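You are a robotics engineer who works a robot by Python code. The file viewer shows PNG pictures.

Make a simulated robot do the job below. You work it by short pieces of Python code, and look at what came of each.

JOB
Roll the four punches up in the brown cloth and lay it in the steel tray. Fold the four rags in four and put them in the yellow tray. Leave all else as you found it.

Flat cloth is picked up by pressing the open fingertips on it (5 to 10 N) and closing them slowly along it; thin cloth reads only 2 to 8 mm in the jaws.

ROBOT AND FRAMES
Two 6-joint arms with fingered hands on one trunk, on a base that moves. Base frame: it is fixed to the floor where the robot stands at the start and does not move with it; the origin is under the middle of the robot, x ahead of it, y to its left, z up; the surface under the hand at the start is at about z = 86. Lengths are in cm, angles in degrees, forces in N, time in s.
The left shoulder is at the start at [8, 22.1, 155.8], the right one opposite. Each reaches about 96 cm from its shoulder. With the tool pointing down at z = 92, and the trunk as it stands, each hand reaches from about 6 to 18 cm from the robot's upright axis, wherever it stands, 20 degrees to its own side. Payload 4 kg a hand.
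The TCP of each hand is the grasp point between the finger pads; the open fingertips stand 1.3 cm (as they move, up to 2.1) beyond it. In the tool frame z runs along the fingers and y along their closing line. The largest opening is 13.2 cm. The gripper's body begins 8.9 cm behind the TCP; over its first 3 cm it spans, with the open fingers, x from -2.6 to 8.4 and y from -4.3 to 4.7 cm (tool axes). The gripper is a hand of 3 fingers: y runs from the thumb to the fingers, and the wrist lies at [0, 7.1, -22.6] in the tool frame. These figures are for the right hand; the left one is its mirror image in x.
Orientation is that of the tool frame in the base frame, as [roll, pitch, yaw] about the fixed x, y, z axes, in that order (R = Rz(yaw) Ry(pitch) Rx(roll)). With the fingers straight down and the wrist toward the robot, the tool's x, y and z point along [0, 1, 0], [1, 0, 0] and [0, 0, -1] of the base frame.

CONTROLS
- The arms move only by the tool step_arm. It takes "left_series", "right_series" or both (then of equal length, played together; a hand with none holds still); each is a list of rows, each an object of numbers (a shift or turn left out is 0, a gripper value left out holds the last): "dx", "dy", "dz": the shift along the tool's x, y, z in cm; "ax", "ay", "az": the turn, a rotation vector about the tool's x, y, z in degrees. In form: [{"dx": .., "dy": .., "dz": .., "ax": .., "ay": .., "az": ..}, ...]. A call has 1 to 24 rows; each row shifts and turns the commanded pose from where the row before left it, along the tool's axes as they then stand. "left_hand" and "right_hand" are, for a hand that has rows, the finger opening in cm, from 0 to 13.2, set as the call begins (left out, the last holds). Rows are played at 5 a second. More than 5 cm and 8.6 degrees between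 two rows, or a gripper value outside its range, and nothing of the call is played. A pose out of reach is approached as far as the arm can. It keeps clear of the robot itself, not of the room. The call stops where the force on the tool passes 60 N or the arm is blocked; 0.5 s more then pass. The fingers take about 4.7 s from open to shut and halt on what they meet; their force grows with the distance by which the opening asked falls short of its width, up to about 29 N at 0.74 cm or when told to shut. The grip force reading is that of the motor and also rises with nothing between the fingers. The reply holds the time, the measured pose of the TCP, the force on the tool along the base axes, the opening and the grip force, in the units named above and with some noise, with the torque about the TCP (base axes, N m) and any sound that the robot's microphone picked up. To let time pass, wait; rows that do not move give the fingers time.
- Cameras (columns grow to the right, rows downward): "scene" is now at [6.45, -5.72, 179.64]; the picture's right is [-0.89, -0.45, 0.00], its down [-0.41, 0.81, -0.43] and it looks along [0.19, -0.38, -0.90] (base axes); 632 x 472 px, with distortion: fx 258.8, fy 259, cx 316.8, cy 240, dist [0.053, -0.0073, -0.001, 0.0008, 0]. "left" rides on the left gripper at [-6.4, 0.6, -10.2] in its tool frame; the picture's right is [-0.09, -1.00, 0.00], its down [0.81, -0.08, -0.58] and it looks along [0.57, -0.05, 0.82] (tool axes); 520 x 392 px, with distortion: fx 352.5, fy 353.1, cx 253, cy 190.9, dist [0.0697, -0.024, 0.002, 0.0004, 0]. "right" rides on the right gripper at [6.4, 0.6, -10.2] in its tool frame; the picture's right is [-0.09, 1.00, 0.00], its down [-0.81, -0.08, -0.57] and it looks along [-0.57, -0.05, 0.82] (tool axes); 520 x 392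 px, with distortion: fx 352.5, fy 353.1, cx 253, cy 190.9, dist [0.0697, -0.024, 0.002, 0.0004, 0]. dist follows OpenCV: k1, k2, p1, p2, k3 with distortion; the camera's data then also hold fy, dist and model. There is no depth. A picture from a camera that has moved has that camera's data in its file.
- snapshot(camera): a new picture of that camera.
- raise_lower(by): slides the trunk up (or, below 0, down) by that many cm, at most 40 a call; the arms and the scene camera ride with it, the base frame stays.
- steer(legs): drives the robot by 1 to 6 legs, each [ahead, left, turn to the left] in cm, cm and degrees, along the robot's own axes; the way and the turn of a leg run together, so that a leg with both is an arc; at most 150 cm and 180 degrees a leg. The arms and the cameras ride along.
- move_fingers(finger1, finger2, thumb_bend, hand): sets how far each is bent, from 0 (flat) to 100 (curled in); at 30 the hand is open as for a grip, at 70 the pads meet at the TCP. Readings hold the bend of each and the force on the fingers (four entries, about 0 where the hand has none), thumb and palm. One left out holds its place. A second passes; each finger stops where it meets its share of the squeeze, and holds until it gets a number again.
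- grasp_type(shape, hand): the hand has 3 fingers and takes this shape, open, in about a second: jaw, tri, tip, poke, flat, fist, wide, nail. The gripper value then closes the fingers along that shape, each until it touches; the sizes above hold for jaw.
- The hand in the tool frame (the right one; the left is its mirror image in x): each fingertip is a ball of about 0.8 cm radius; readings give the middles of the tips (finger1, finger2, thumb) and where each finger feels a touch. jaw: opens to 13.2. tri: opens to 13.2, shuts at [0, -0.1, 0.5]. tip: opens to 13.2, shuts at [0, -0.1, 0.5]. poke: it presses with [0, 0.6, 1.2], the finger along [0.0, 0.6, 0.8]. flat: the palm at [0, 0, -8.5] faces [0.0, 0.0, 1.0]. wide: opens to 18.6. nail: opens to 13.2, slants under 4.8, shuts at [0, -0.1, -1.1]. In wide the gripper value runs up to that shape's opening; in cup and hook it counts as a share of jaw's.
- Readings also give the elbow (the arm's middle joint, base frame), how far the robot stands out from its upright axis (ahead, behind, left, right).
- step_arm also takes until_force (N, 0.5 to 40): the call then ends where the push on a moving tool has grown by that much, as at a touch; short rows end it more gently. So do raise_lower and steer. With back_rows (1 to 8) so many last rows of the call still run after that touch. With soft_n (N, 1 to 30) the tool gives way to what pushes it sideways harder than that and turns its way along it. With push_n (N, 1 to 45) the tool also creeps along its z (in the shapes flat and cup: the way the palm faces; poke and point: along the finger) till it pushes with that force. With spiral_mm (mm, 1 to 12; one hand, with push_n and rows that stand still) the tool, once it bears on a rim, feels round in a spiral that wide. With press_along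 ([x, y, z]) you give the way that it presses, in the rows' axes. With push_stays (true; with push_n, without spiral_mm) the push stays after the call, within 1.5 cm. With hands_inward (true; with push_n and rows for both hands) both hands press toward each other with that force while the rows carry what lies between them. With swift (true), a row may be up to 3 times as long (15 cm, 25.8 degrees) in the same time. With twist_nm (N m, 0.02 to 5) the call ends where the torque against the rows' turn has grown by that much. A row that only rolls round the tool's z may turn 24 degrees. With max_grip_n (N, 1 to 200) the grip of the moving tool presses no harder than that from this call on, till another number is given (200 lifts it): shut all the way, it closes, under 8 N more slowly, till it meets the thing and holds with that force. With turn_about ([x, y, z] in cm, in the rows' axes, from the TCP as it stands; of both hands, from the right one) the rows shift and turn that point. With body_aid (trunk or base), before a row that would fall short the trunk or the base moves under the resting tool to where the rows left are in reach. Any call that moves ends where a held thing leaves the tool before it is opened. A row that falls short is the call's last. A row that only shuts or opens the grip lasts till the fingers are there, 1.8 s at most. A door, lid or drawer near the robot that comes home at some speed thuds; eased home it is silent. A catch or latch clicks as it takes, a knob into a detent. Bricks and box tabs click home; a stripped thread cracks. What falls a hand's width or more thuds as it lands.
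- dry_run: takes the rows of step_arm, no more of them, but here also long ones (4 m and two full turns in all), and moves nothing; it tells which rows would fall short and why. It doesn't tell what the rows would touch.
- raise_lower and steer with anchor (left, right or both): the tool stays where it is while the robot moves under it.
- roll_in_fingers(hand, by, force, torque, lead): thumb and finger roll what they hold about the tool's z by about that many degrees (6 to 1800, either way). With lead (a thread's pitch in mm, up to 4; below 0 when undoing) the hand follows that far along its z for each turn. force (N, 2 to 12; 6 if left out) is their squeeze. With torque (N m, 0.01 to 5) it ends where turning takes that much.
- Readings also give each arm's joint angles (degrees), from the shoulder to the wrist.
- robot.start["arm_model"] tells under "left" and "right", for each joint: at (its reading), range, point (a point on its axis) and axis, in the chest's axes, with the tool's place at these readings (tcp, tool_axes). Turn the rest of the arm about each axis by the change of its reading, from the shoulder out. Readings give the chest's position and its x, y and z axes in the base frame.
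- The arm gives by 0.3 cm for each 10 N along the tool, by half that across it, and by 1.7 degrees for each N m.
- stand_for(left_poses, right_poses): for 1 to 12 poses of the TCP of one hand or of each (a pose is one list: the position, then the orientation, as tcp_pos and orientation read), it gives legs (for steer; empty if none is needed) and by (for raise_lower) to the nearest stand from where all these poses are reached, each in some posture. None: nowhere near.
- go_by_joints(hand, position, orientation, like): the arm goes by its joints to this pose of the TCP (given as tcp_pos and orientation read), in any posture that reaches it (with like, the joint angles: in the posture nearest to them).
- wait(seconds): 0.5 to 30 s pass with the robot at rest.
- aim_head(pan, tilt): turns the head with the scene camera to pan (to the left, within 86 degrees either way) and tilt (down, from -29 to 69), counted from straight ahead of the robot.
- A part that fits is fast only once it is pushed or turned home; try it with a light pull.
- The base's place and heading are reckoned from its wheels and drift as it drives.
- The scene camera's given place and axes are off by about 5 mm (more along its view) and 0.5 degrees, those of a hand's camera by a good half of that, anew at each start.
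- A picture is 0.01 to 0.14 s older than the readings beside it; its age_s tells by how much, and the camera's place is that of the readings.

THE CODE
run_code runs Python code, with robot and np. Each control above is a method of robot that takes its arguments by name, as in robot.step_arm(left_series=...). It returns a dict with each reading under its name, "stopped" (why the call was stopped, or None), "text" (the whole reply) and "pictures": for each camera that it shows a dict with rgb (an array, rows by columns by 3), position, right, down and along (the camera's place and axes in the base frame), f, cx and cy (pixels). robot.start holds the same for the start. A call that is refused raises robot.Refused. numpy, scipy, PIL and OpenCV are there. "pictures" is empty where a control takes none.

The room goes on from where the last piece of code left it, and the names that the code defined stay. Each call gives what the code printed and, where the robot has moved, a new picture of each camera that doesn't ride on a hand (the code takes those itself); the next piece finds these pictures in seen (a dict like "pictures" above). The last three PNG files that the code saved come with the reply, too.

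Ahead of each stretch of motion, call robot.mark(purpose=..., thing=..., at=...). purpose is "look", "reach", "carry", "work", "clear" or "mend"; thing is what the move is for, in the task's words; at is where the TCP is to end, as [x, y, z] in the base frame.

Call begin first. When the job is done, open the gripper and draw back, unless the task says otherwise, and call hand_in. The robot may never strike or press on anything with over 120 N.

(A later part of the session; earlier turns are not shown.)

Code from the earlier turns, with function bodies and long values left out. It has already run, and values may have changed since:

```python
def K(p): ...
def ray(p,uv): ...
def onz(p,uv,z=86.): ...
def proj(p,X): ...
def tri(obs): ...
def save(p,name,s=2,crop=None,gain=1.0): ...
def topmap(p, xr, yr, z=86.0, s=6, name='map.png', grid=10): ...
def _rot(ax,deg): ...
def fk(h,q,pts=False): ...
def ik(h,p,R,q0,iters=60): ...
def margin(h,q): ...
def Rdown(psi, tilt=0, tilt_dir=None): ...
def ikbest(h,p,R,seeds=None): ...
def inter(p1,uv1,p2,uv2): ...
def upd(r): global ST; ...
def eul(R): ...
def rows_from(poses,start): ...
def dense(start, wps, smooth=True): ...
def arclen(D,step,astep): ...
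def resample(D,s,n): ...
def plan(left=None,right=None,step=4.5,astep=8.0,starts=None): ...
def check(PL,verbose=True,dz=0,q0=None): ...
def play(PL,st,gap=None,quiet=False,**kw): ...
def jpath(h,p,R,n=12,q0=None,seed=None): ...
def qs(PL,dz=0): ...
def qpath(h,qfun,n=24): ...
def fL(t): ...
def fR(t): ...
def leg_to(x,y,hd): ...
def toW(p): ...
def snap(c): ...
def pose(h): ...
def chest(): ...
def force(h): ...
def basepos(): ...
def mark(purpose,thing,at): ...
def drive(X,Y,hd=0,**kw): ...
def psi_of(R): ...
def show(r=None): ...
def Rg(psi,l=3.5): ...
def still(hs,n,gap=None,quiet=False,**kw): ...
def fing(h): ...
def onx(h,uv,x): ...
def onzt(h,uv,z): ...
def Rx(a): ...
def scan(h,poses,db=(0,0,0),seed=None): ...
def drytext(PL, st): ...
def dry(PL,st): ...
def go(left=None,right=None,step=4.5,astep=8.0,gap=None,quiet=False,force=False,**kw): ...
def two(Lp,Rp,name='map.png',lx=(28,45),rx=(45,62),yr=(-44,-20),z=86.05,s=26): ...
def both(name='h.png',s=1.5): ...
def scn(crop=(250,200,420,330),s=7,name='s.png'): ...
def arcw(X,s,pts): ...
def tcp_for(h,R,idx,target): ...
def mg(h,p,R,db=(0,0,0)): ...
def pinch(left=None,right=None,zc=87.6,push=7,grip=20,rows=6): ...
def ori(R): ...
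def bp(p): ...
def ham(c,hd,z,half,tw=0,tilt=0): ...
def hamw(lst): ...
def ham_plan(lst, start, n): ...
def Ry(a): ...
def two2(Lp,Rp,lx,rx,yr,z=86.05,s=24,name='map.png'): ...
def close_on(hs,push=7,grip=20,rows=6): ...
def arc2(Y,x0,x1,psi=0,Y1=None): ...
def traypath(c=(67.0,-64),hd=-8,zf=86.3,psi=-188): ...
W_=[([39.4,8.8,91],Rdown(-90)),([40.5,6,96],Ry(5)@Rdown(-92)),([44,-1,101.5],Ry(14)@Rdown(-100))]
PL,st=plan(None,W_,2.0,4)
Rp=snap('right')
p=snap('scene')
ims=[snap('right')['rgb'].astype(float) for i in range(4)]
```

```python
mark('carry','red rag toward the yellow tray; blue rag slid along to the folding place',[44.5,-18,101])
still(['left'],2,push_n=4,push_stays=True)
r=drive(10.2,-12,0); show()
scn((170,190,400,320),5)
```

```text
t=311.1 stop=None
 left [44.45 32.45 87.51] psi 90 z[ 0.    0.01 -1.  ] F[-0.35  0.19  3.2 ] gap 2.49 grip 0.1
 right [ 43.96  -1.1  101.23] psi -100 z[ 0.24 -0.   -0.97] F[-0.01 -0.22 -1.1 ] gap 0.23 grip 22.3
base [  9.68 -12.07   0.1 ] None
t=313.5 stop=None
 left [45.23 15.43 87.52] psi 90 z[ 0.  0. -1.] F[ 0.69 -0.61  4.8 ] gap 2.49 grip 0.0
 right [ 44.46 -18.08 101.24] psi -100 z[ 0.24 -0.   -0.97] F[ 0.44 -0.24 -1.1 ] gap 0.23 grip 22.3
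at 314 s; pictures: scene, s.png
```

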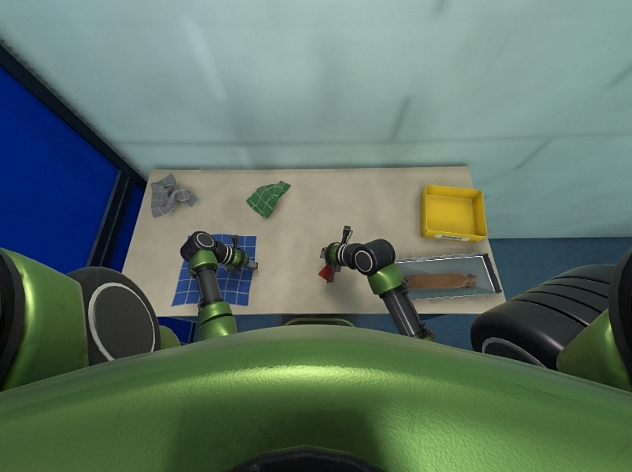

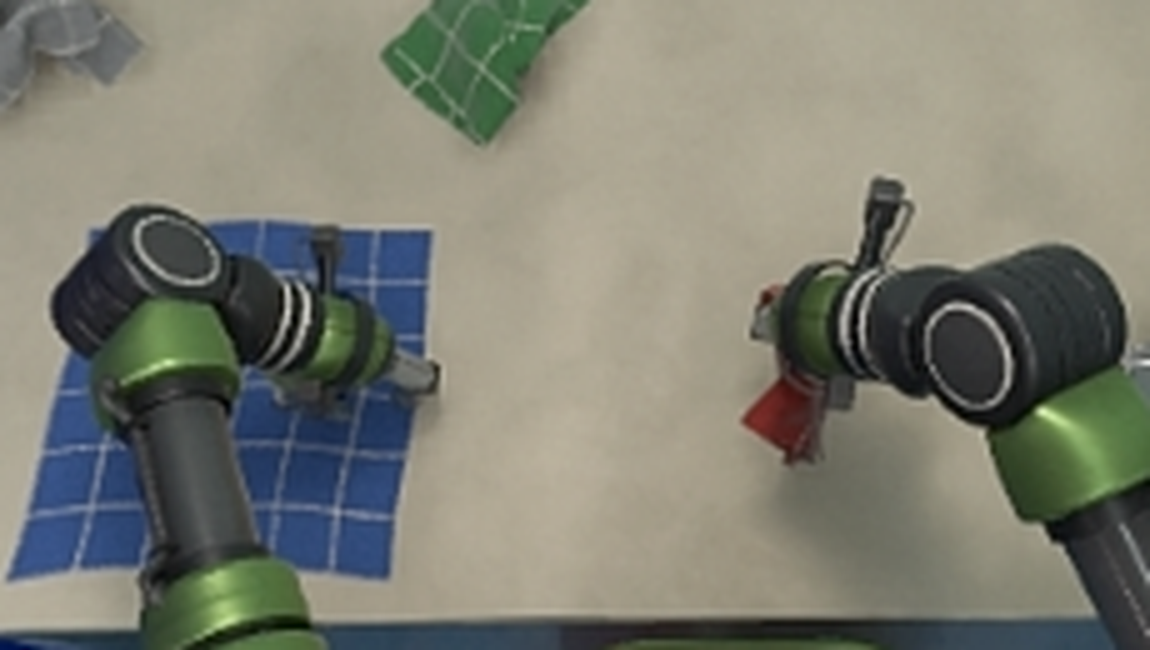

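```python
p=snap('scene')
topmap(p,(50,86),(-84,-46),93,20,'map.png',2)
def tp(s,z,a,c=(66.2,-63.3),hd=-8,t=0):
    u=np.array([np.cos(np.radians(hd)),np.sin(np.radians(hd))]);v=np.array([-u[1],u[0]]);q=np.array(c)+s*u+t*v
    return ([q[0],q[1],z],Rdown(-180+hd,a,hd))
TP=[tp(-6,106,0),tp(-6.5,98,-5),tp(-4,96,-8),tp(-1,93,-5),tp(1,90,0),tp(2,88.3,3),tp(4,90,15)]
for s in scan('right',TP): print(s)
Rw=[([49,-36,105.5],Ry(12)@Rdown(-135)),([55,-55,106.5],Ry(6)@Rdown(-172)),TP[0]]
Lw=[([46.3,-14.5,87.48],Rdown(90))]
PL,st=plan(Lw,Rw);check(PL);print(drytext(PL,st));print(np.round(qs(PL)['right'])[::2])
```

```text
[38, 12, 98, 19, -75, 151] m21 e0.0 elb[ 27. -41. 120.]
[37, 13, 85, 17, -67, 149] m23 e0.0 elb[ 27. -41. 120.]
[35, 18, 74, 15, -64, 150] m22 e0.0 elb[ 30. -43. 122.]
[34, 22, 63, 18, -55, 148] m24 e0.0 elb[ 32. -44. 123.]
[34, 24, 54, 24, -44, 142] m30 e0.0 elb[ 33. -44. 123.]
[34, 25, 48, 29, -38, 136] m36 e0.0 elb[ 34. -45. 124.]
[35, 21, 54, 45, -32, 123] m49 e0.0 elb[ 31. -44. 122.]
left rows 12 min margin 19 err 0.00 maxjump 5 end q [-32.  -5.   0.  88.  37. -64. 111.]
right rows 12 min margin 17 err 0.00 maxjump 10 end q [ 38.  12.   0.  98.  19. -75. 151.]
every row is in reach
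[[-15. -26.   0. 127.  32. -69. 115.   0.]
 [  4. -26.   0. 130.  37. -73. 113.   0.]
 [ 20. -21.   0. 129.  39. -78. 117.   0.]
 [ 30. -14.   0. 124.  37. -80. 124.   0.]
 [ 36.  -5.   0. 117.  33. -79. 134.   0.]
 [ 38.   6.   0. 106.  24. -77. 145.   0.]]
at 314 s; pictures: scene, map.png
```

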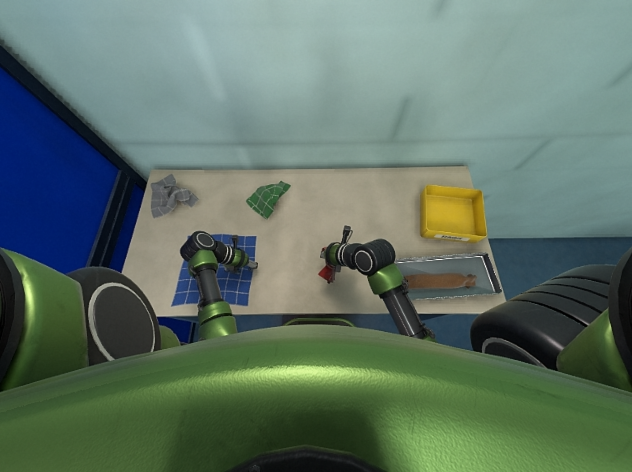

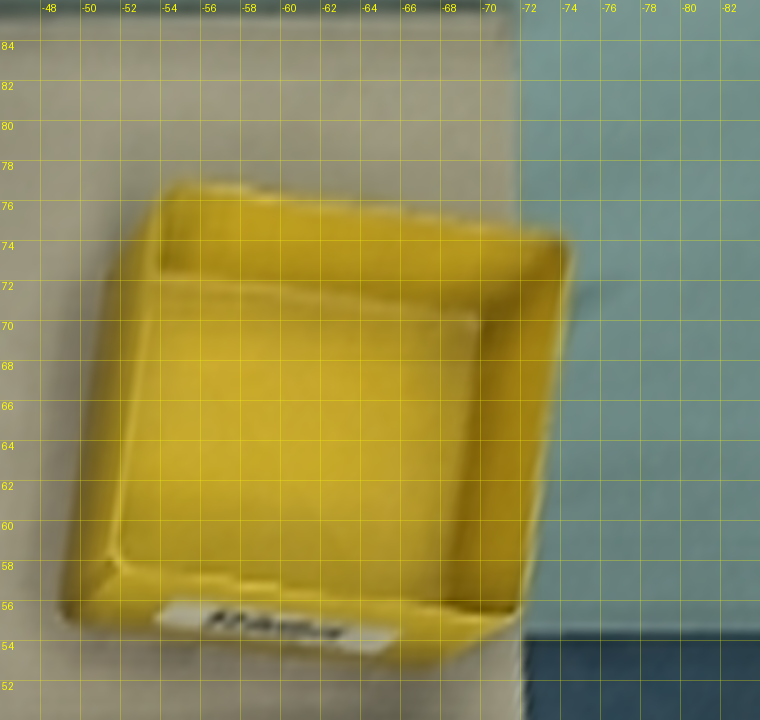

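```python
TC=(66.1,-63.2)
def tp(s,z,a,t=0,hd=-8.5):
    u=np.array([np.cos(np.radians(hd)),np.sin(np.radians(hd))]);v=np.array([-u[1],u[0]]);q=np.array(TC)+s*u+t*v
    return ([q[0],q[1],z],Rdown(-180+hd,a,hd))
mark('carry','red rag over the yellow tray; blue rag to the folding place',tp(-4.5,104.5,0)[0])
Rw=[([53,-35,105.5],Ry(10)@Rdown(-132)),([58.5,-54,106.5],Ry(5)@Rdown(-172)),tp(-4.5,105.5,0)]
pl=pose('left')[0]
go(left=[([46.3,-14.8,pl[2]-0.03],None)],right=Rw,step=3.5,astep=6)
Lp,Rp=both('h.png')
scn((270,170,500,320),5)
```

```text
t=317.9 stop=None
 left [ 46.24 -14.93  87.53] psi 90 z[ 0.    0.01 -1.  ] F[0.82 0.23 2.1 ] gap 2.46 grip 0.0
 right [ 61.67 -62.62 105.45] psi 172 z[-0.    0.01 -1.  ] F[ 0.81 -1.02 -0.7 ] gap 0.23 grip 21.8
at 319 s; pictures: scene, h.png, s.png
```

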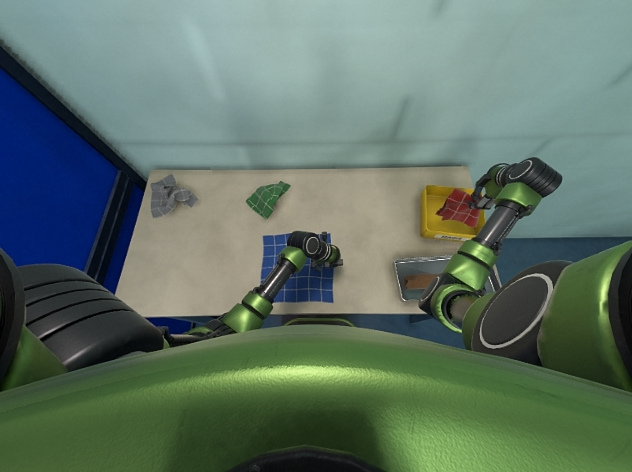

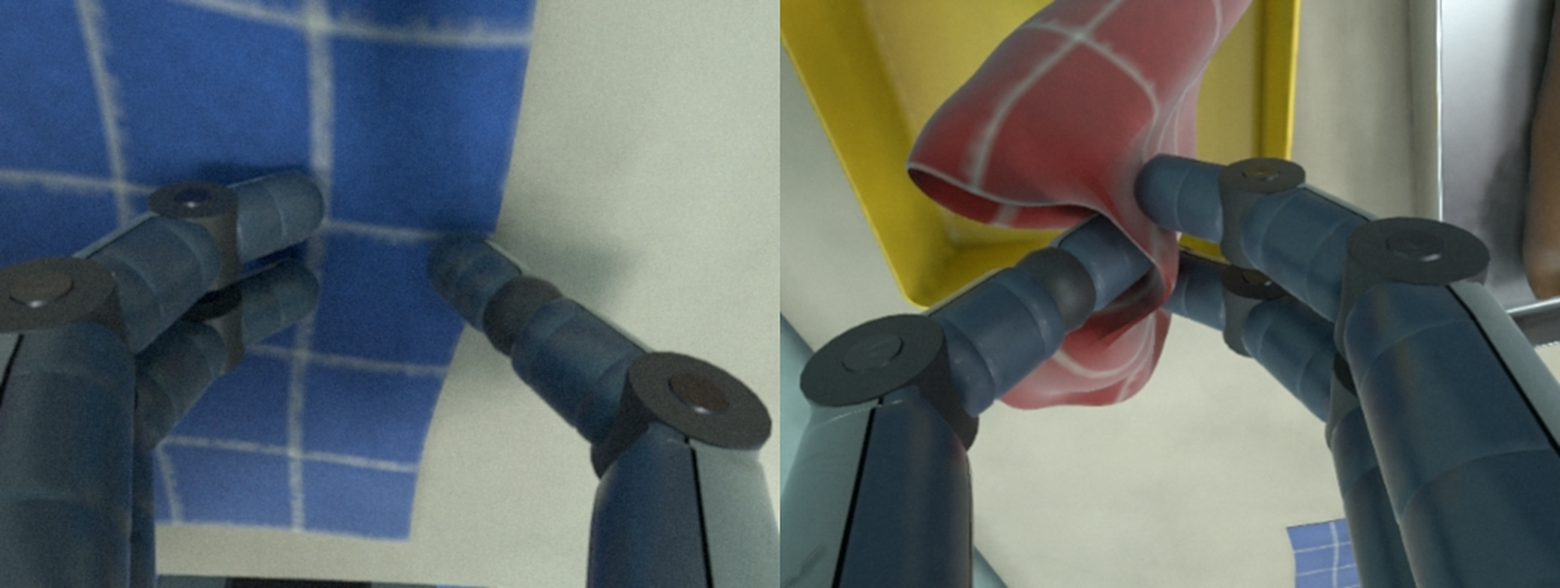

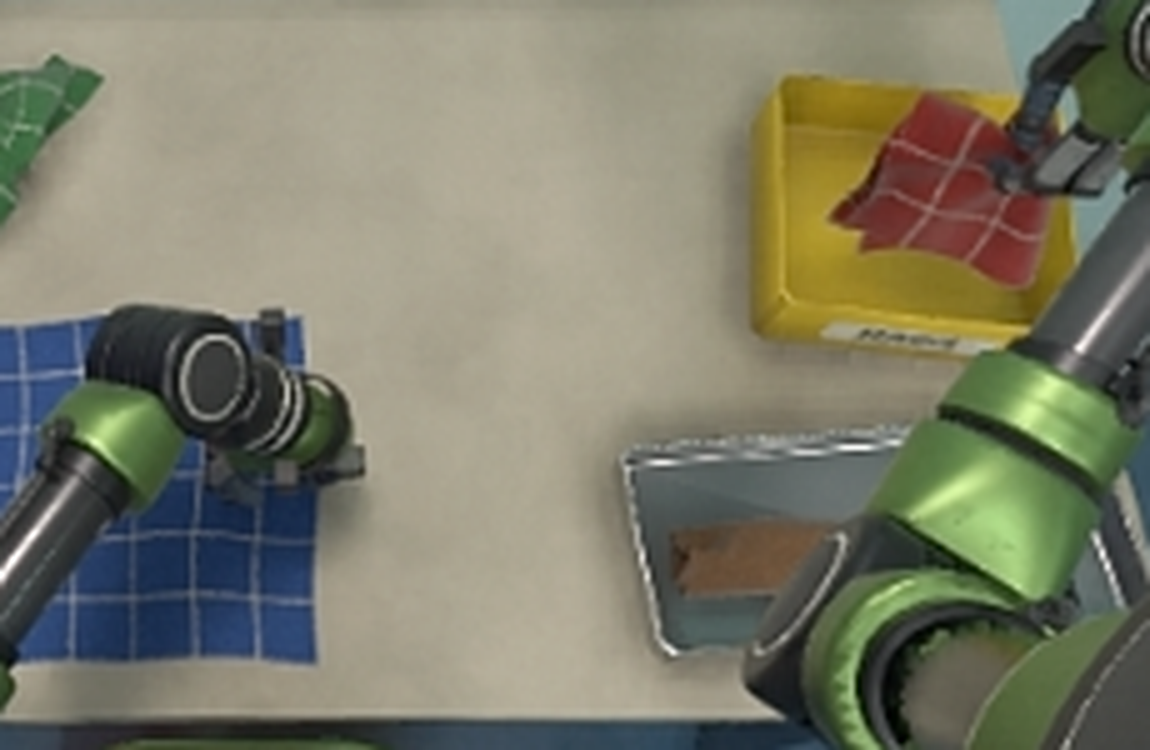

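```python
p=snap('scene')
def st_(X,hd=-8.5):
    u=np.array([np.cos(np.radians(hd)),np.sin(np.radians(hd))]);v=np.array([-u[1],u[0]]);d=np.array(X[:2])-TC;return np.round([d@u,d@v,X[2]],1)
for nm,uv in [('free1',(270+830/5,170+220/5)),('free2',(270+862/5,170+250/5)),('spinebot',(270+1020/5,170+288/5)),('topleft',(270+925/5,170+95/5))]:
    print(nm,[st_(onz(p,uv,z)) for z in (93,95,97,100,103)])
topmap(Rp,(52,80),(-78,-48),93,24,'map.png',2)
save(p,'s.png',12,crop=(415,175,500,245),gain=1.2)
```

```text
free1 [array([-3.1,  6.7, 93. ]), array([-4.3,  7.6, 95. ]), array([-5.5,  8.4, 97. ]), array([ -7.2,   9.7, 100. ]), array([ -9.,  11., 103.])]
free2 [array([-5.3,  4.5, 93. ]), array([-6.4,  5.4, 95. ]), array([-7.5,  6.3, 97. ]), array([ -9.2,   7.7, 100. ]), array([-10.9,   9. , 103. ])]
spinebot [array([-6.8, -6.4, 93. ]), array([-7.9, -5.2, 95. ]), array([-9., -4., 97.]), array([-10.6,  -2.3, 100. ]), array([-12.3,  -0.6, 103. ])]
topleft [array([ 8.7, -0.5, 93. ]), array([ 7.3,  0.5, 95. ]), array([ 5.8,  1.6, 97. ]), array([  3.6,   3.1, 100. ]), array([  1.5,   4.6, 103. ])]
at 321 s; pictures: map.png, s.png
```

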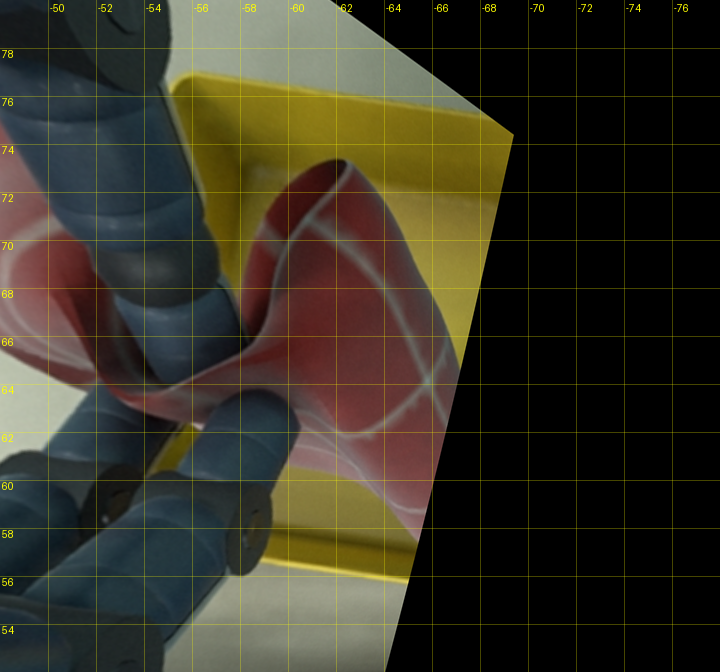

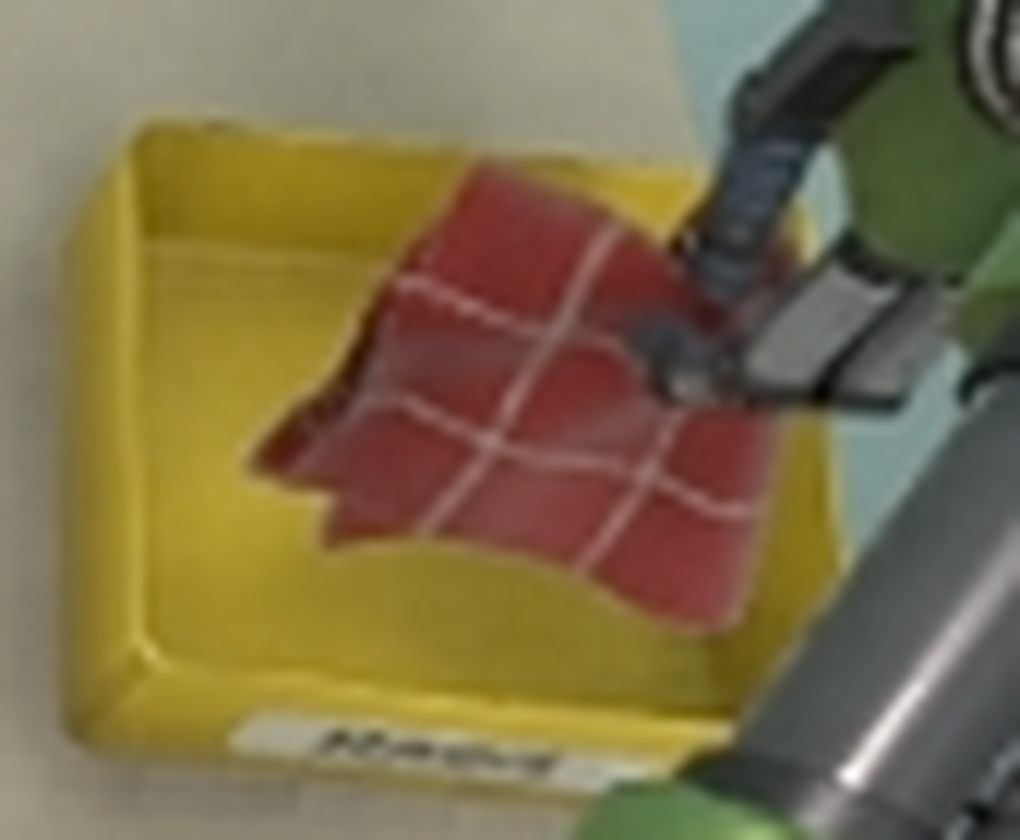

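```python
topmap(p,(28,66),(-24,16),86.1,20,'map0.png',2)
mark('carry','red rag: lay it in the yellow tray',tp(1.8,88.6,3,-0.7)[0])
Rw=[tp(-4.3,98.2,-3,-0.7),tp(-2.6,95.6,-8,-0.7),tp(-0.2,92.4,-7,-0.7),tp(1.4,89.8,-2,-0.7),tp(1.8,88.7,0,-0.7)]
Lw=[([46.6,-14.5,90.5],None),([52,-4,92],Rdown(90)),([57.3,6.5,90.2],Rdown(90))]
go(left=Lw,right=Rw,step=1.6,astep=4,gap={'left':2.0})
Lp,Rp=both('h.png')
p=snap('scene');save(p,'s.png',12,crop=(415,175,500,245),gain=1.2)
```

```text
t=325.1 stop=None
 left [57.29  6.5  90.06] psi 90 z[-0. -0. -1.] F[ 0.19 -0.68  0.5 ] gap 1.91 grip 0.1
 right [ 67.82 -64.29  88.75] psi 172 z[-0. -0. -1.] F[ 0.25 -1.4   1.4 ] gap 0.26 grip 22.0
at 325 s; pictures: scene, map0.png, h.png, s.png
```

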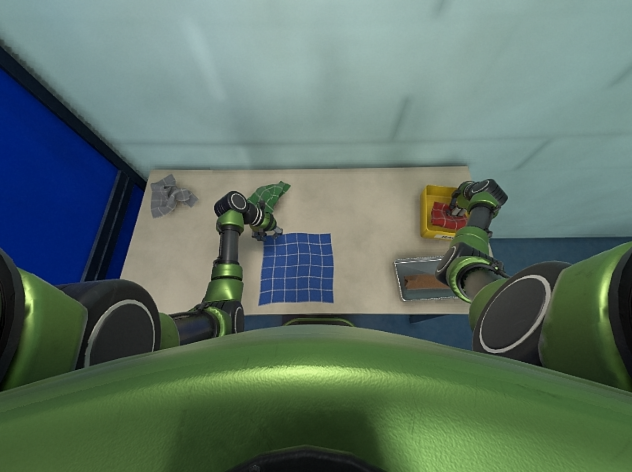

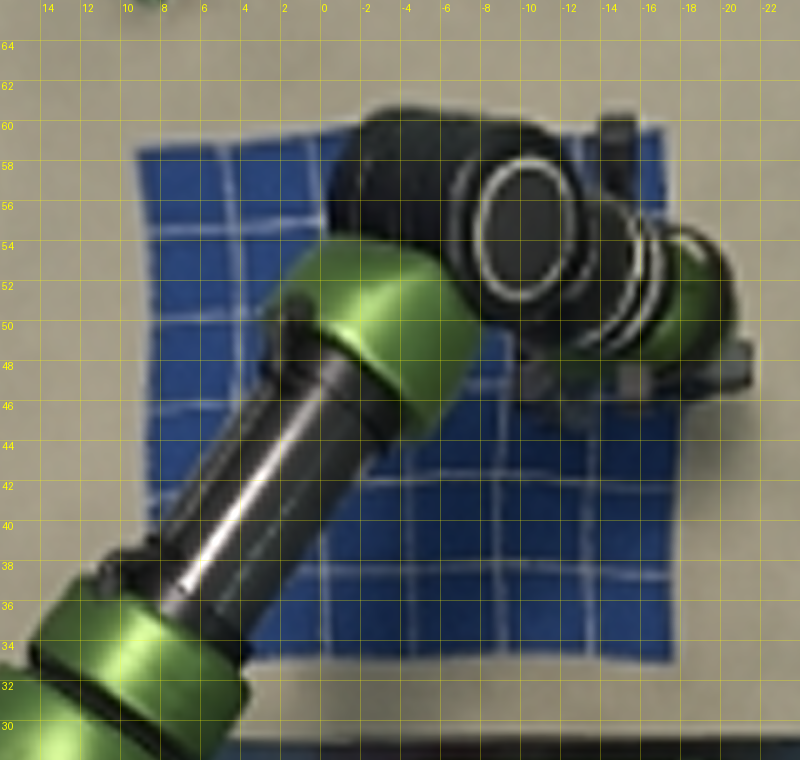

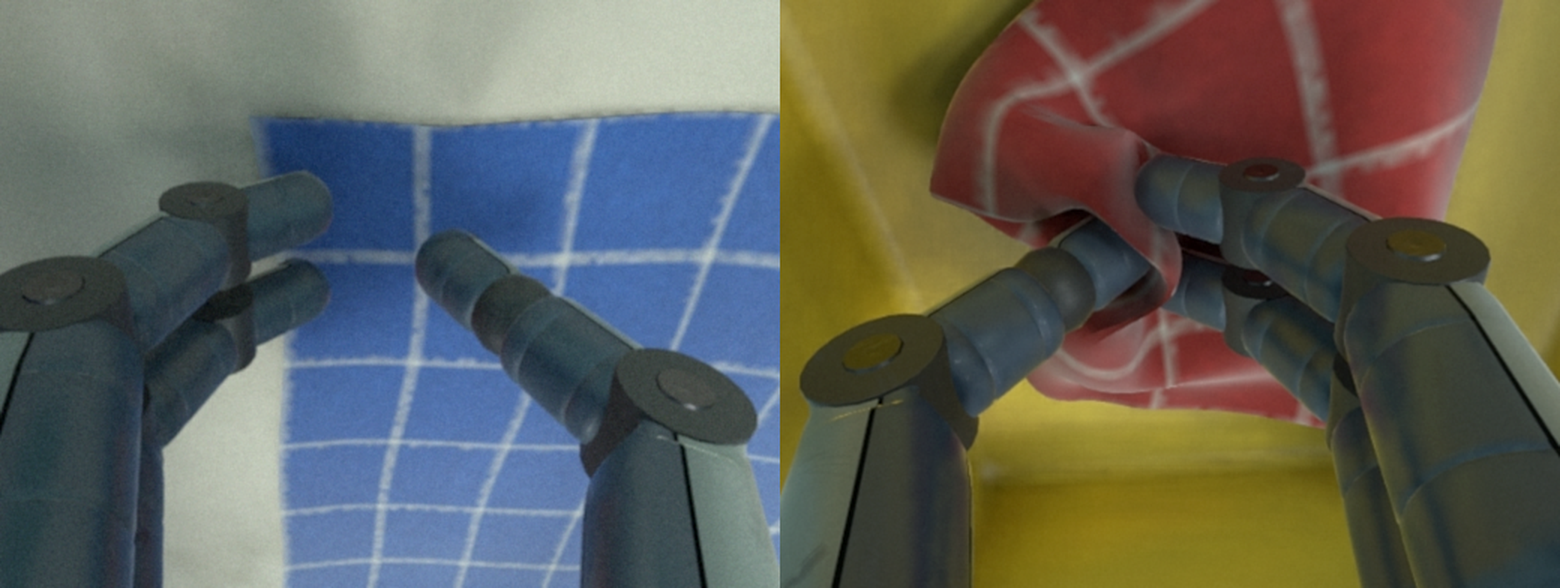

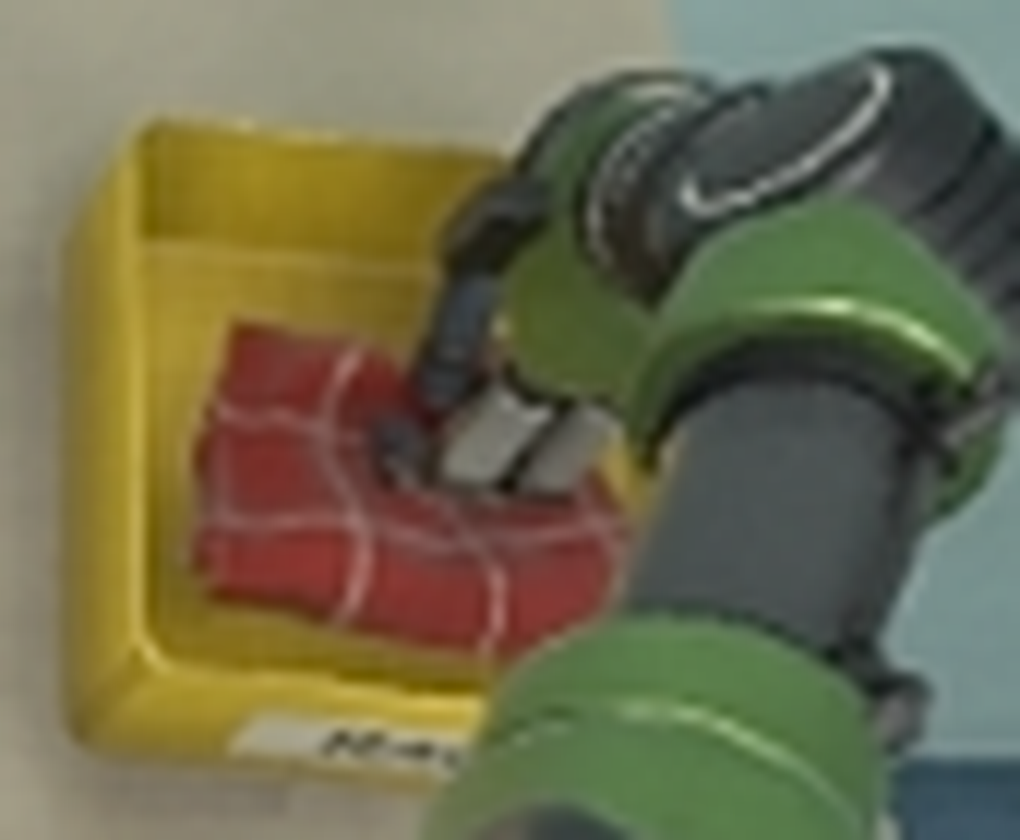

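```python
mark('clear','red rag: let go',tp(1.8,88.7,0,-0.7)[0])
still(['right'],3,gap={'right':2.6},max_grip_n=15)
Rp=snap('right');save(Rp,'h.png',2,gain=1.3)
p=snap('scene');save(p,'s.png',12,crop=(415,175,500,245),gain=1.2)
```

```text
t=327.7 stop=None
 left [57.32  6.47 90.05] psi 90 z[-0. -0. -1.] F[0.27 0.08 0.2 ] gap 1.91 grip 0.0
 right [ 67.84 -64.24  88.71] psi 172 z[-0. -0. -1.] F[ 0.58 -1.01 -0.4 ] gap 2.09 grip 0.7
at 328 s; pictures: scene, h.png, s.png
```

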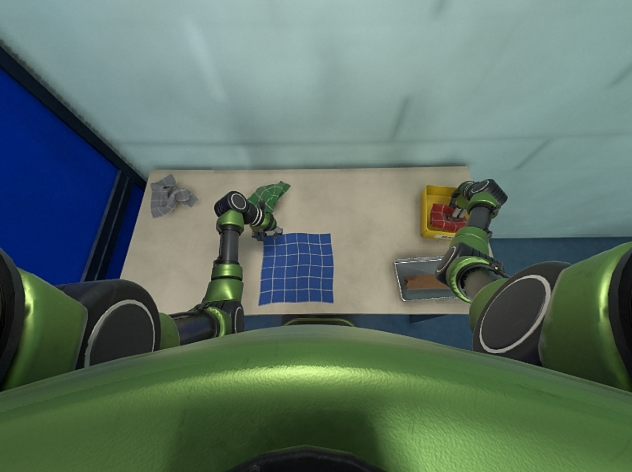

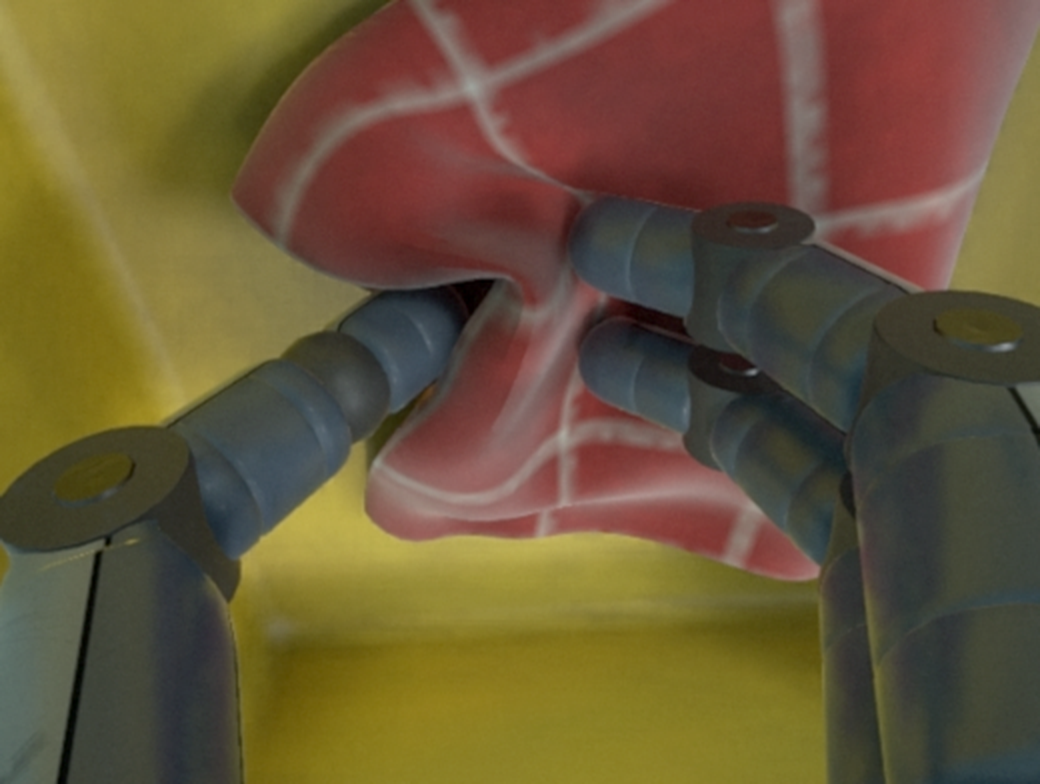

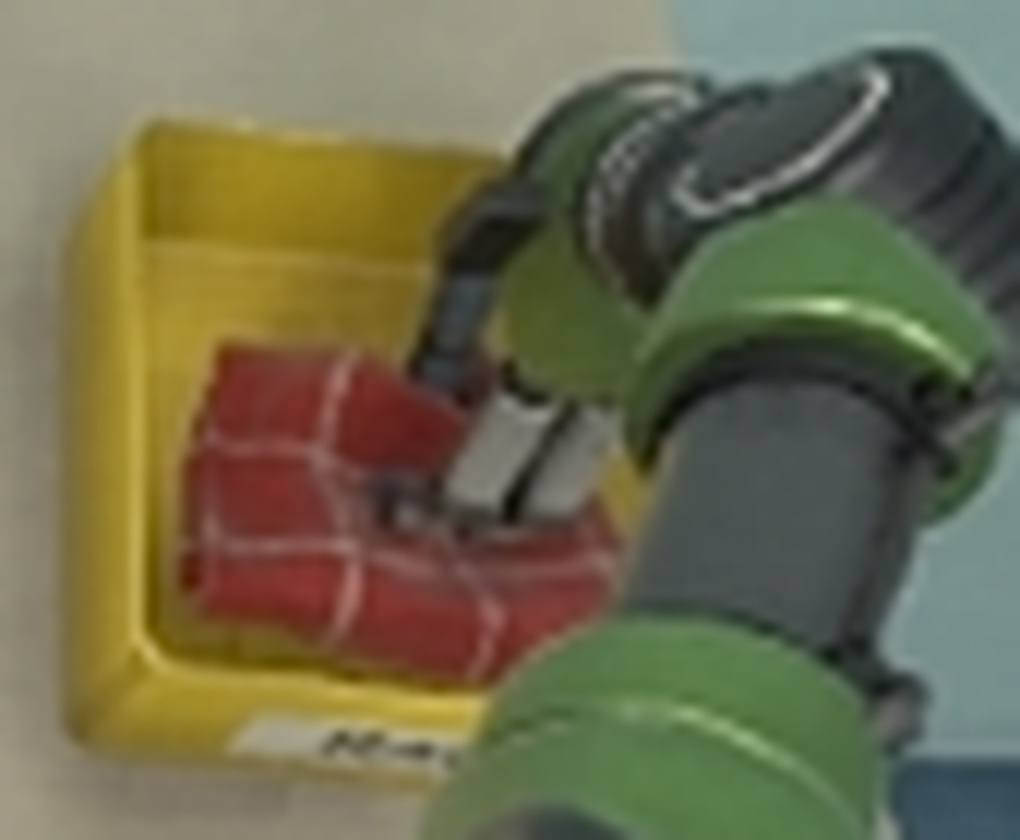

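```python
mark('clear','red rag: smooth the edge and lift out',tp(0,101,15,-0.7)[0])
go(right=[tp(3.2,89.1,14,-0.7),tp(4.4,89.5,25,-0.7),tp(4.0,92,24,-0.7),tp(1,97,18,-0.3),tp(-1,100,15,0)],step=1.5,astep=4)
Rp=snap('right');save(Rp,'h.png',2,gain=1.3)
p=snap('scene');save(p,'s.png',12,crop=(415,175,500,245),gain=1.2)
```

```text
t=331.2 stop=None
 left [57.3   6.49 90.05] psi 90 z[-0. -0. -1.] F[ 0.52 -0.51  0.7 ] gap 1.91 grip 0.1
 right [ 65.01 -63.   100.01] psi 171 z[ 0.26 -0.04 -0.96] F[ 0.95 -0.76 -1.1 ] gap 2.38 grip 0.0
at 331 s; pictures: scene, h.png, s.png
```

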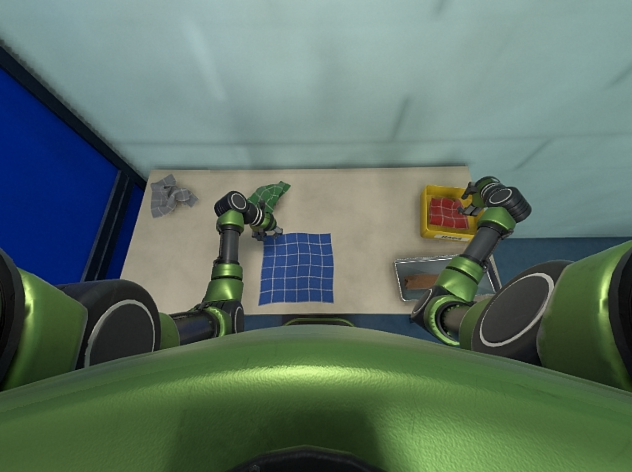

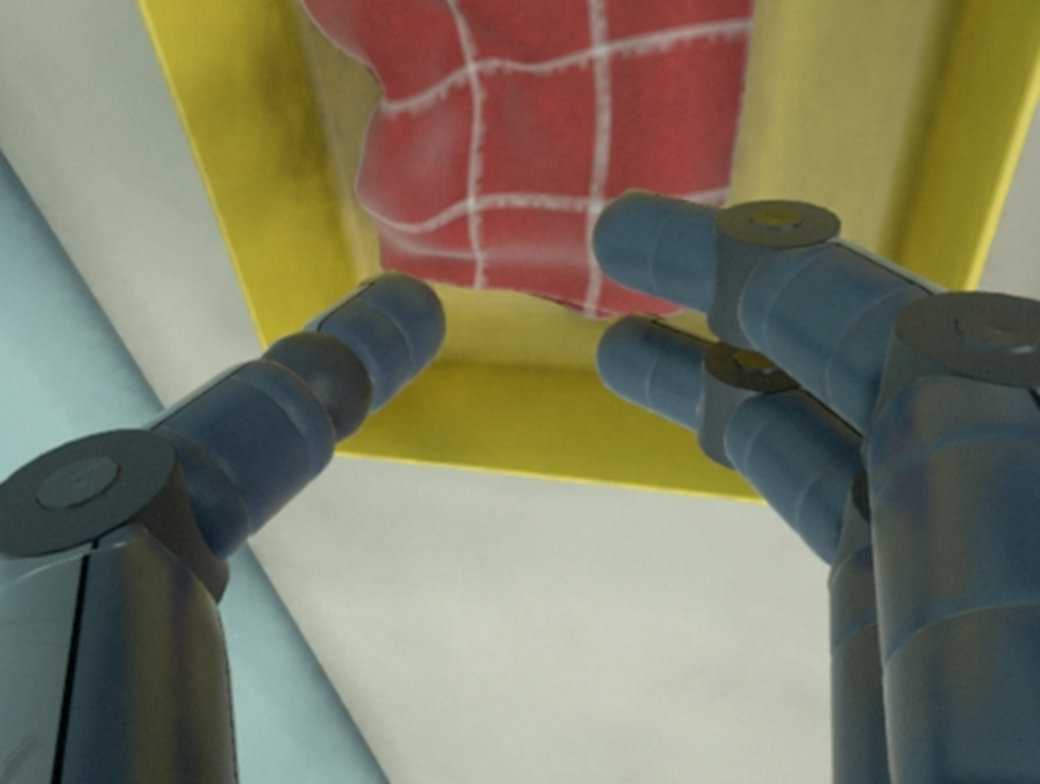

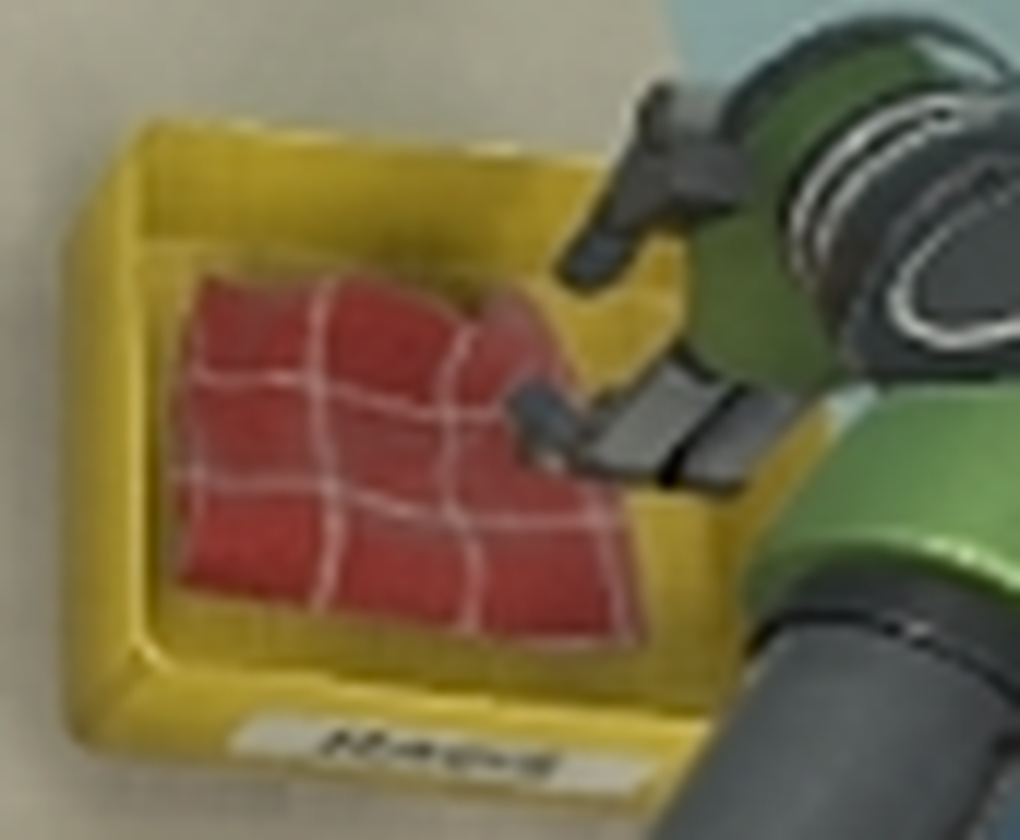

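```python
p=snap('scene');topmap(p,(28,66),(-24,16),86.1,20,'map0.png',2)
mark('reach','blue rag: left corners',[35.2,7.2,89.8])
Rw=[([56,-48,100],Ry(12)@Rdown(-150)),([45,-20,95],Ry(5)@Rdown(-100)),([35.3,7.2,89.8],Rdown(-90))]
PL,st=plan(None,Rw);check(PL);print(np.round(qs(PL)['right'])[::2])
go(right=Rw,gap={'right':2.0})
Lp,Rp=both('h.png')
two2(Lp,Rp,(50,62),(30,42),(0,14),86.1,40)
```

```text
right rows 19 min margin 28 err 0.00 maxjump 9 end q [-63.   1.   0.  85.  22. -52. 144.]
[[ 37.   5.   0.  93.  35. -55. 134.   0.]
 [ 36.  -2.   0. 101.  40. -64. 122.   0.]
 [ 33.  -8.   0. 109.  43. -72. 113.   0.]
 [ 24. -14.   0. 113.  42. -75. 108.   0.]
 [ 11. -19.   0. 115.  41. -75. 106.   0.]
 [ -6. -21.   0. 115.  38. -73. 107.   0.]
 [-24. -19.   0. 112.  34. -68. 115.   0.]
 [-40. -15.   0. 106.  29. -61. 128.   0.]
 [-53.  -8.   0.  97.  24. -56. 138.   0.]
 [-63.   1.   0.  85.  22. -52. 144.   0.]]
t=336.3 stop=None
 left [57.31  6.6  90.03] psi 90 z[-0. -0. -1.] F[0.47 0.43 0.5 ] gap 1.91 grip 0.0
 right [35.39  7.31 90.17] psi -90 z[-0.  0. -1.] F[ 0.26 -0.15 -0.1 ] gap 2.09 grip 0.1
at 336 s; pictures: scene, map0.png, h.png, map.png
```

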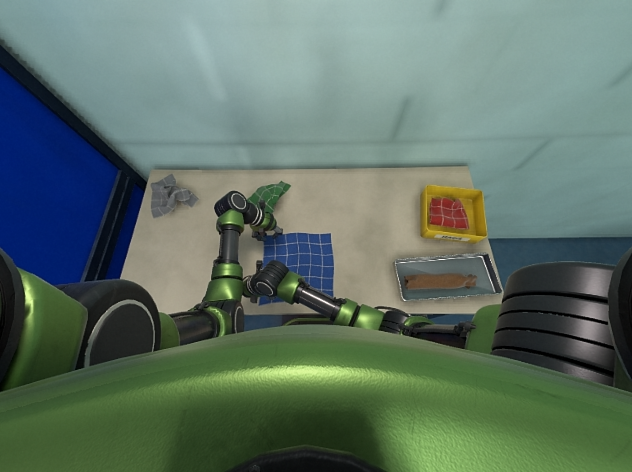

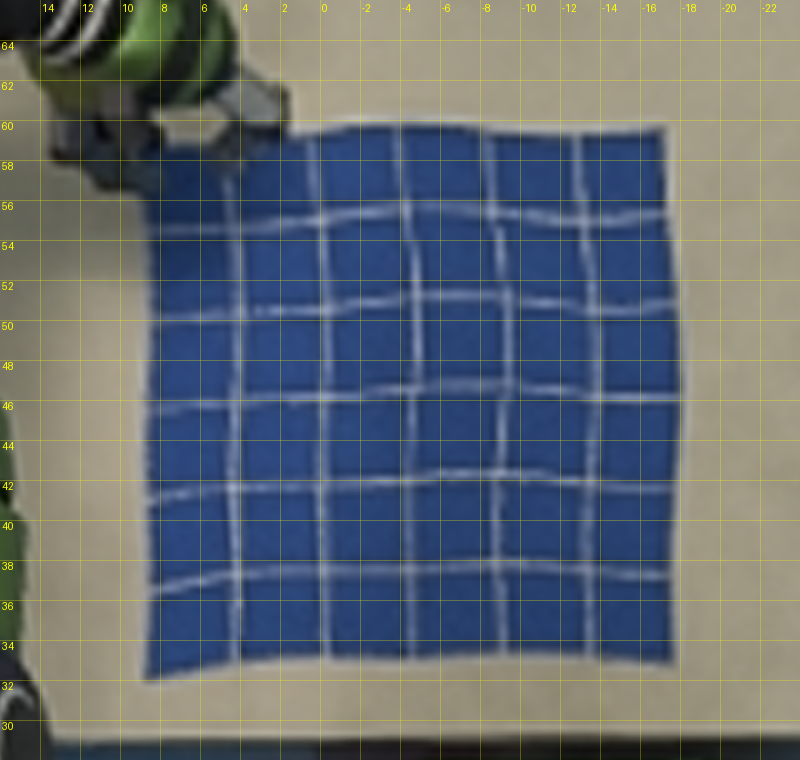

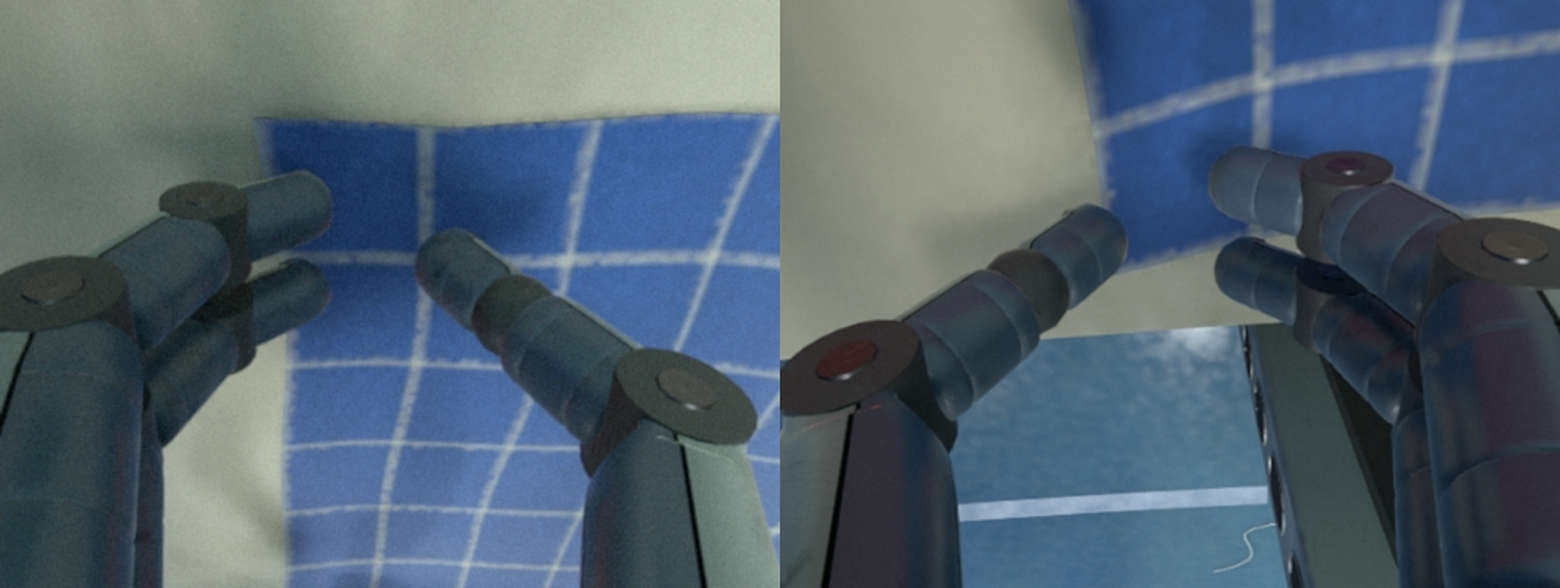

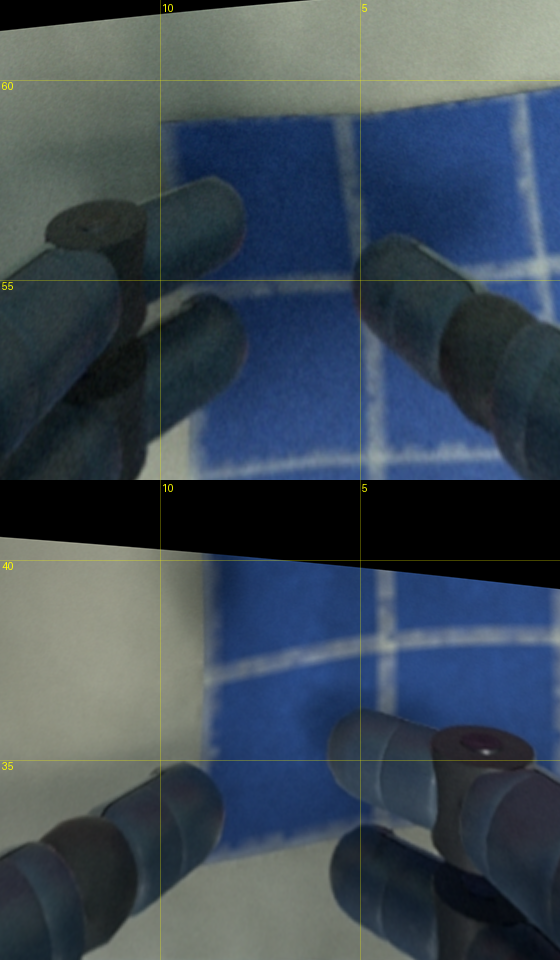

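```python
show()
assert abs(pose('right')[0][2]-90.17)<0.3 and abs(pose('left')[0][2]-90.03)<0.3
mark('reach','blue rag: pinch the left corners',[56.8,8.1,87.6])
pinch(left=([56.8,8.1],Rdown(90)),right=([34.9,7.4],Rdown(-90)))
Lp,Rp=both('h.png')
p=snap('scene');topmap(p,(28,66),(-24,16),86.1,20,'map0.png',2)
```

```text
t=336.3 stop=None
 left [57.31  6.6  90.03] psi 90 z[-0. -0. -1.] F[0.47 0.43 0.5 ] gap 1.91 grip 0.0
 right [35.39  7.31 90.17] psi -90 z[-0.  0. -1.] F[ 0.26 -0.15 -0.1 ] gap 2.09 grip 0.1
pressed {'left': (array([56.77,  8.06, 87.48]), array([-0.2 , -0.57,  7.1 ])), 'right': (array([34.91,  7.45, 87.48]), array([-0.94, -0.05,  5.1 ]))}
t=344.1 stop=None
 left [56.81  8.07 87.45] psi 90 z[-0. -0. -1.] F[-2.26 -0.58  5.9 ] gap 0.00 grip 19.9
 right [35.03  7.47 87.46] psi -90 z[ 0. -0. -1.] F[ 2.04 -0.44  6.5 ] gap 0.00 grip 19.8
at 344 s; pictures: scene, h.png, map0.png
```

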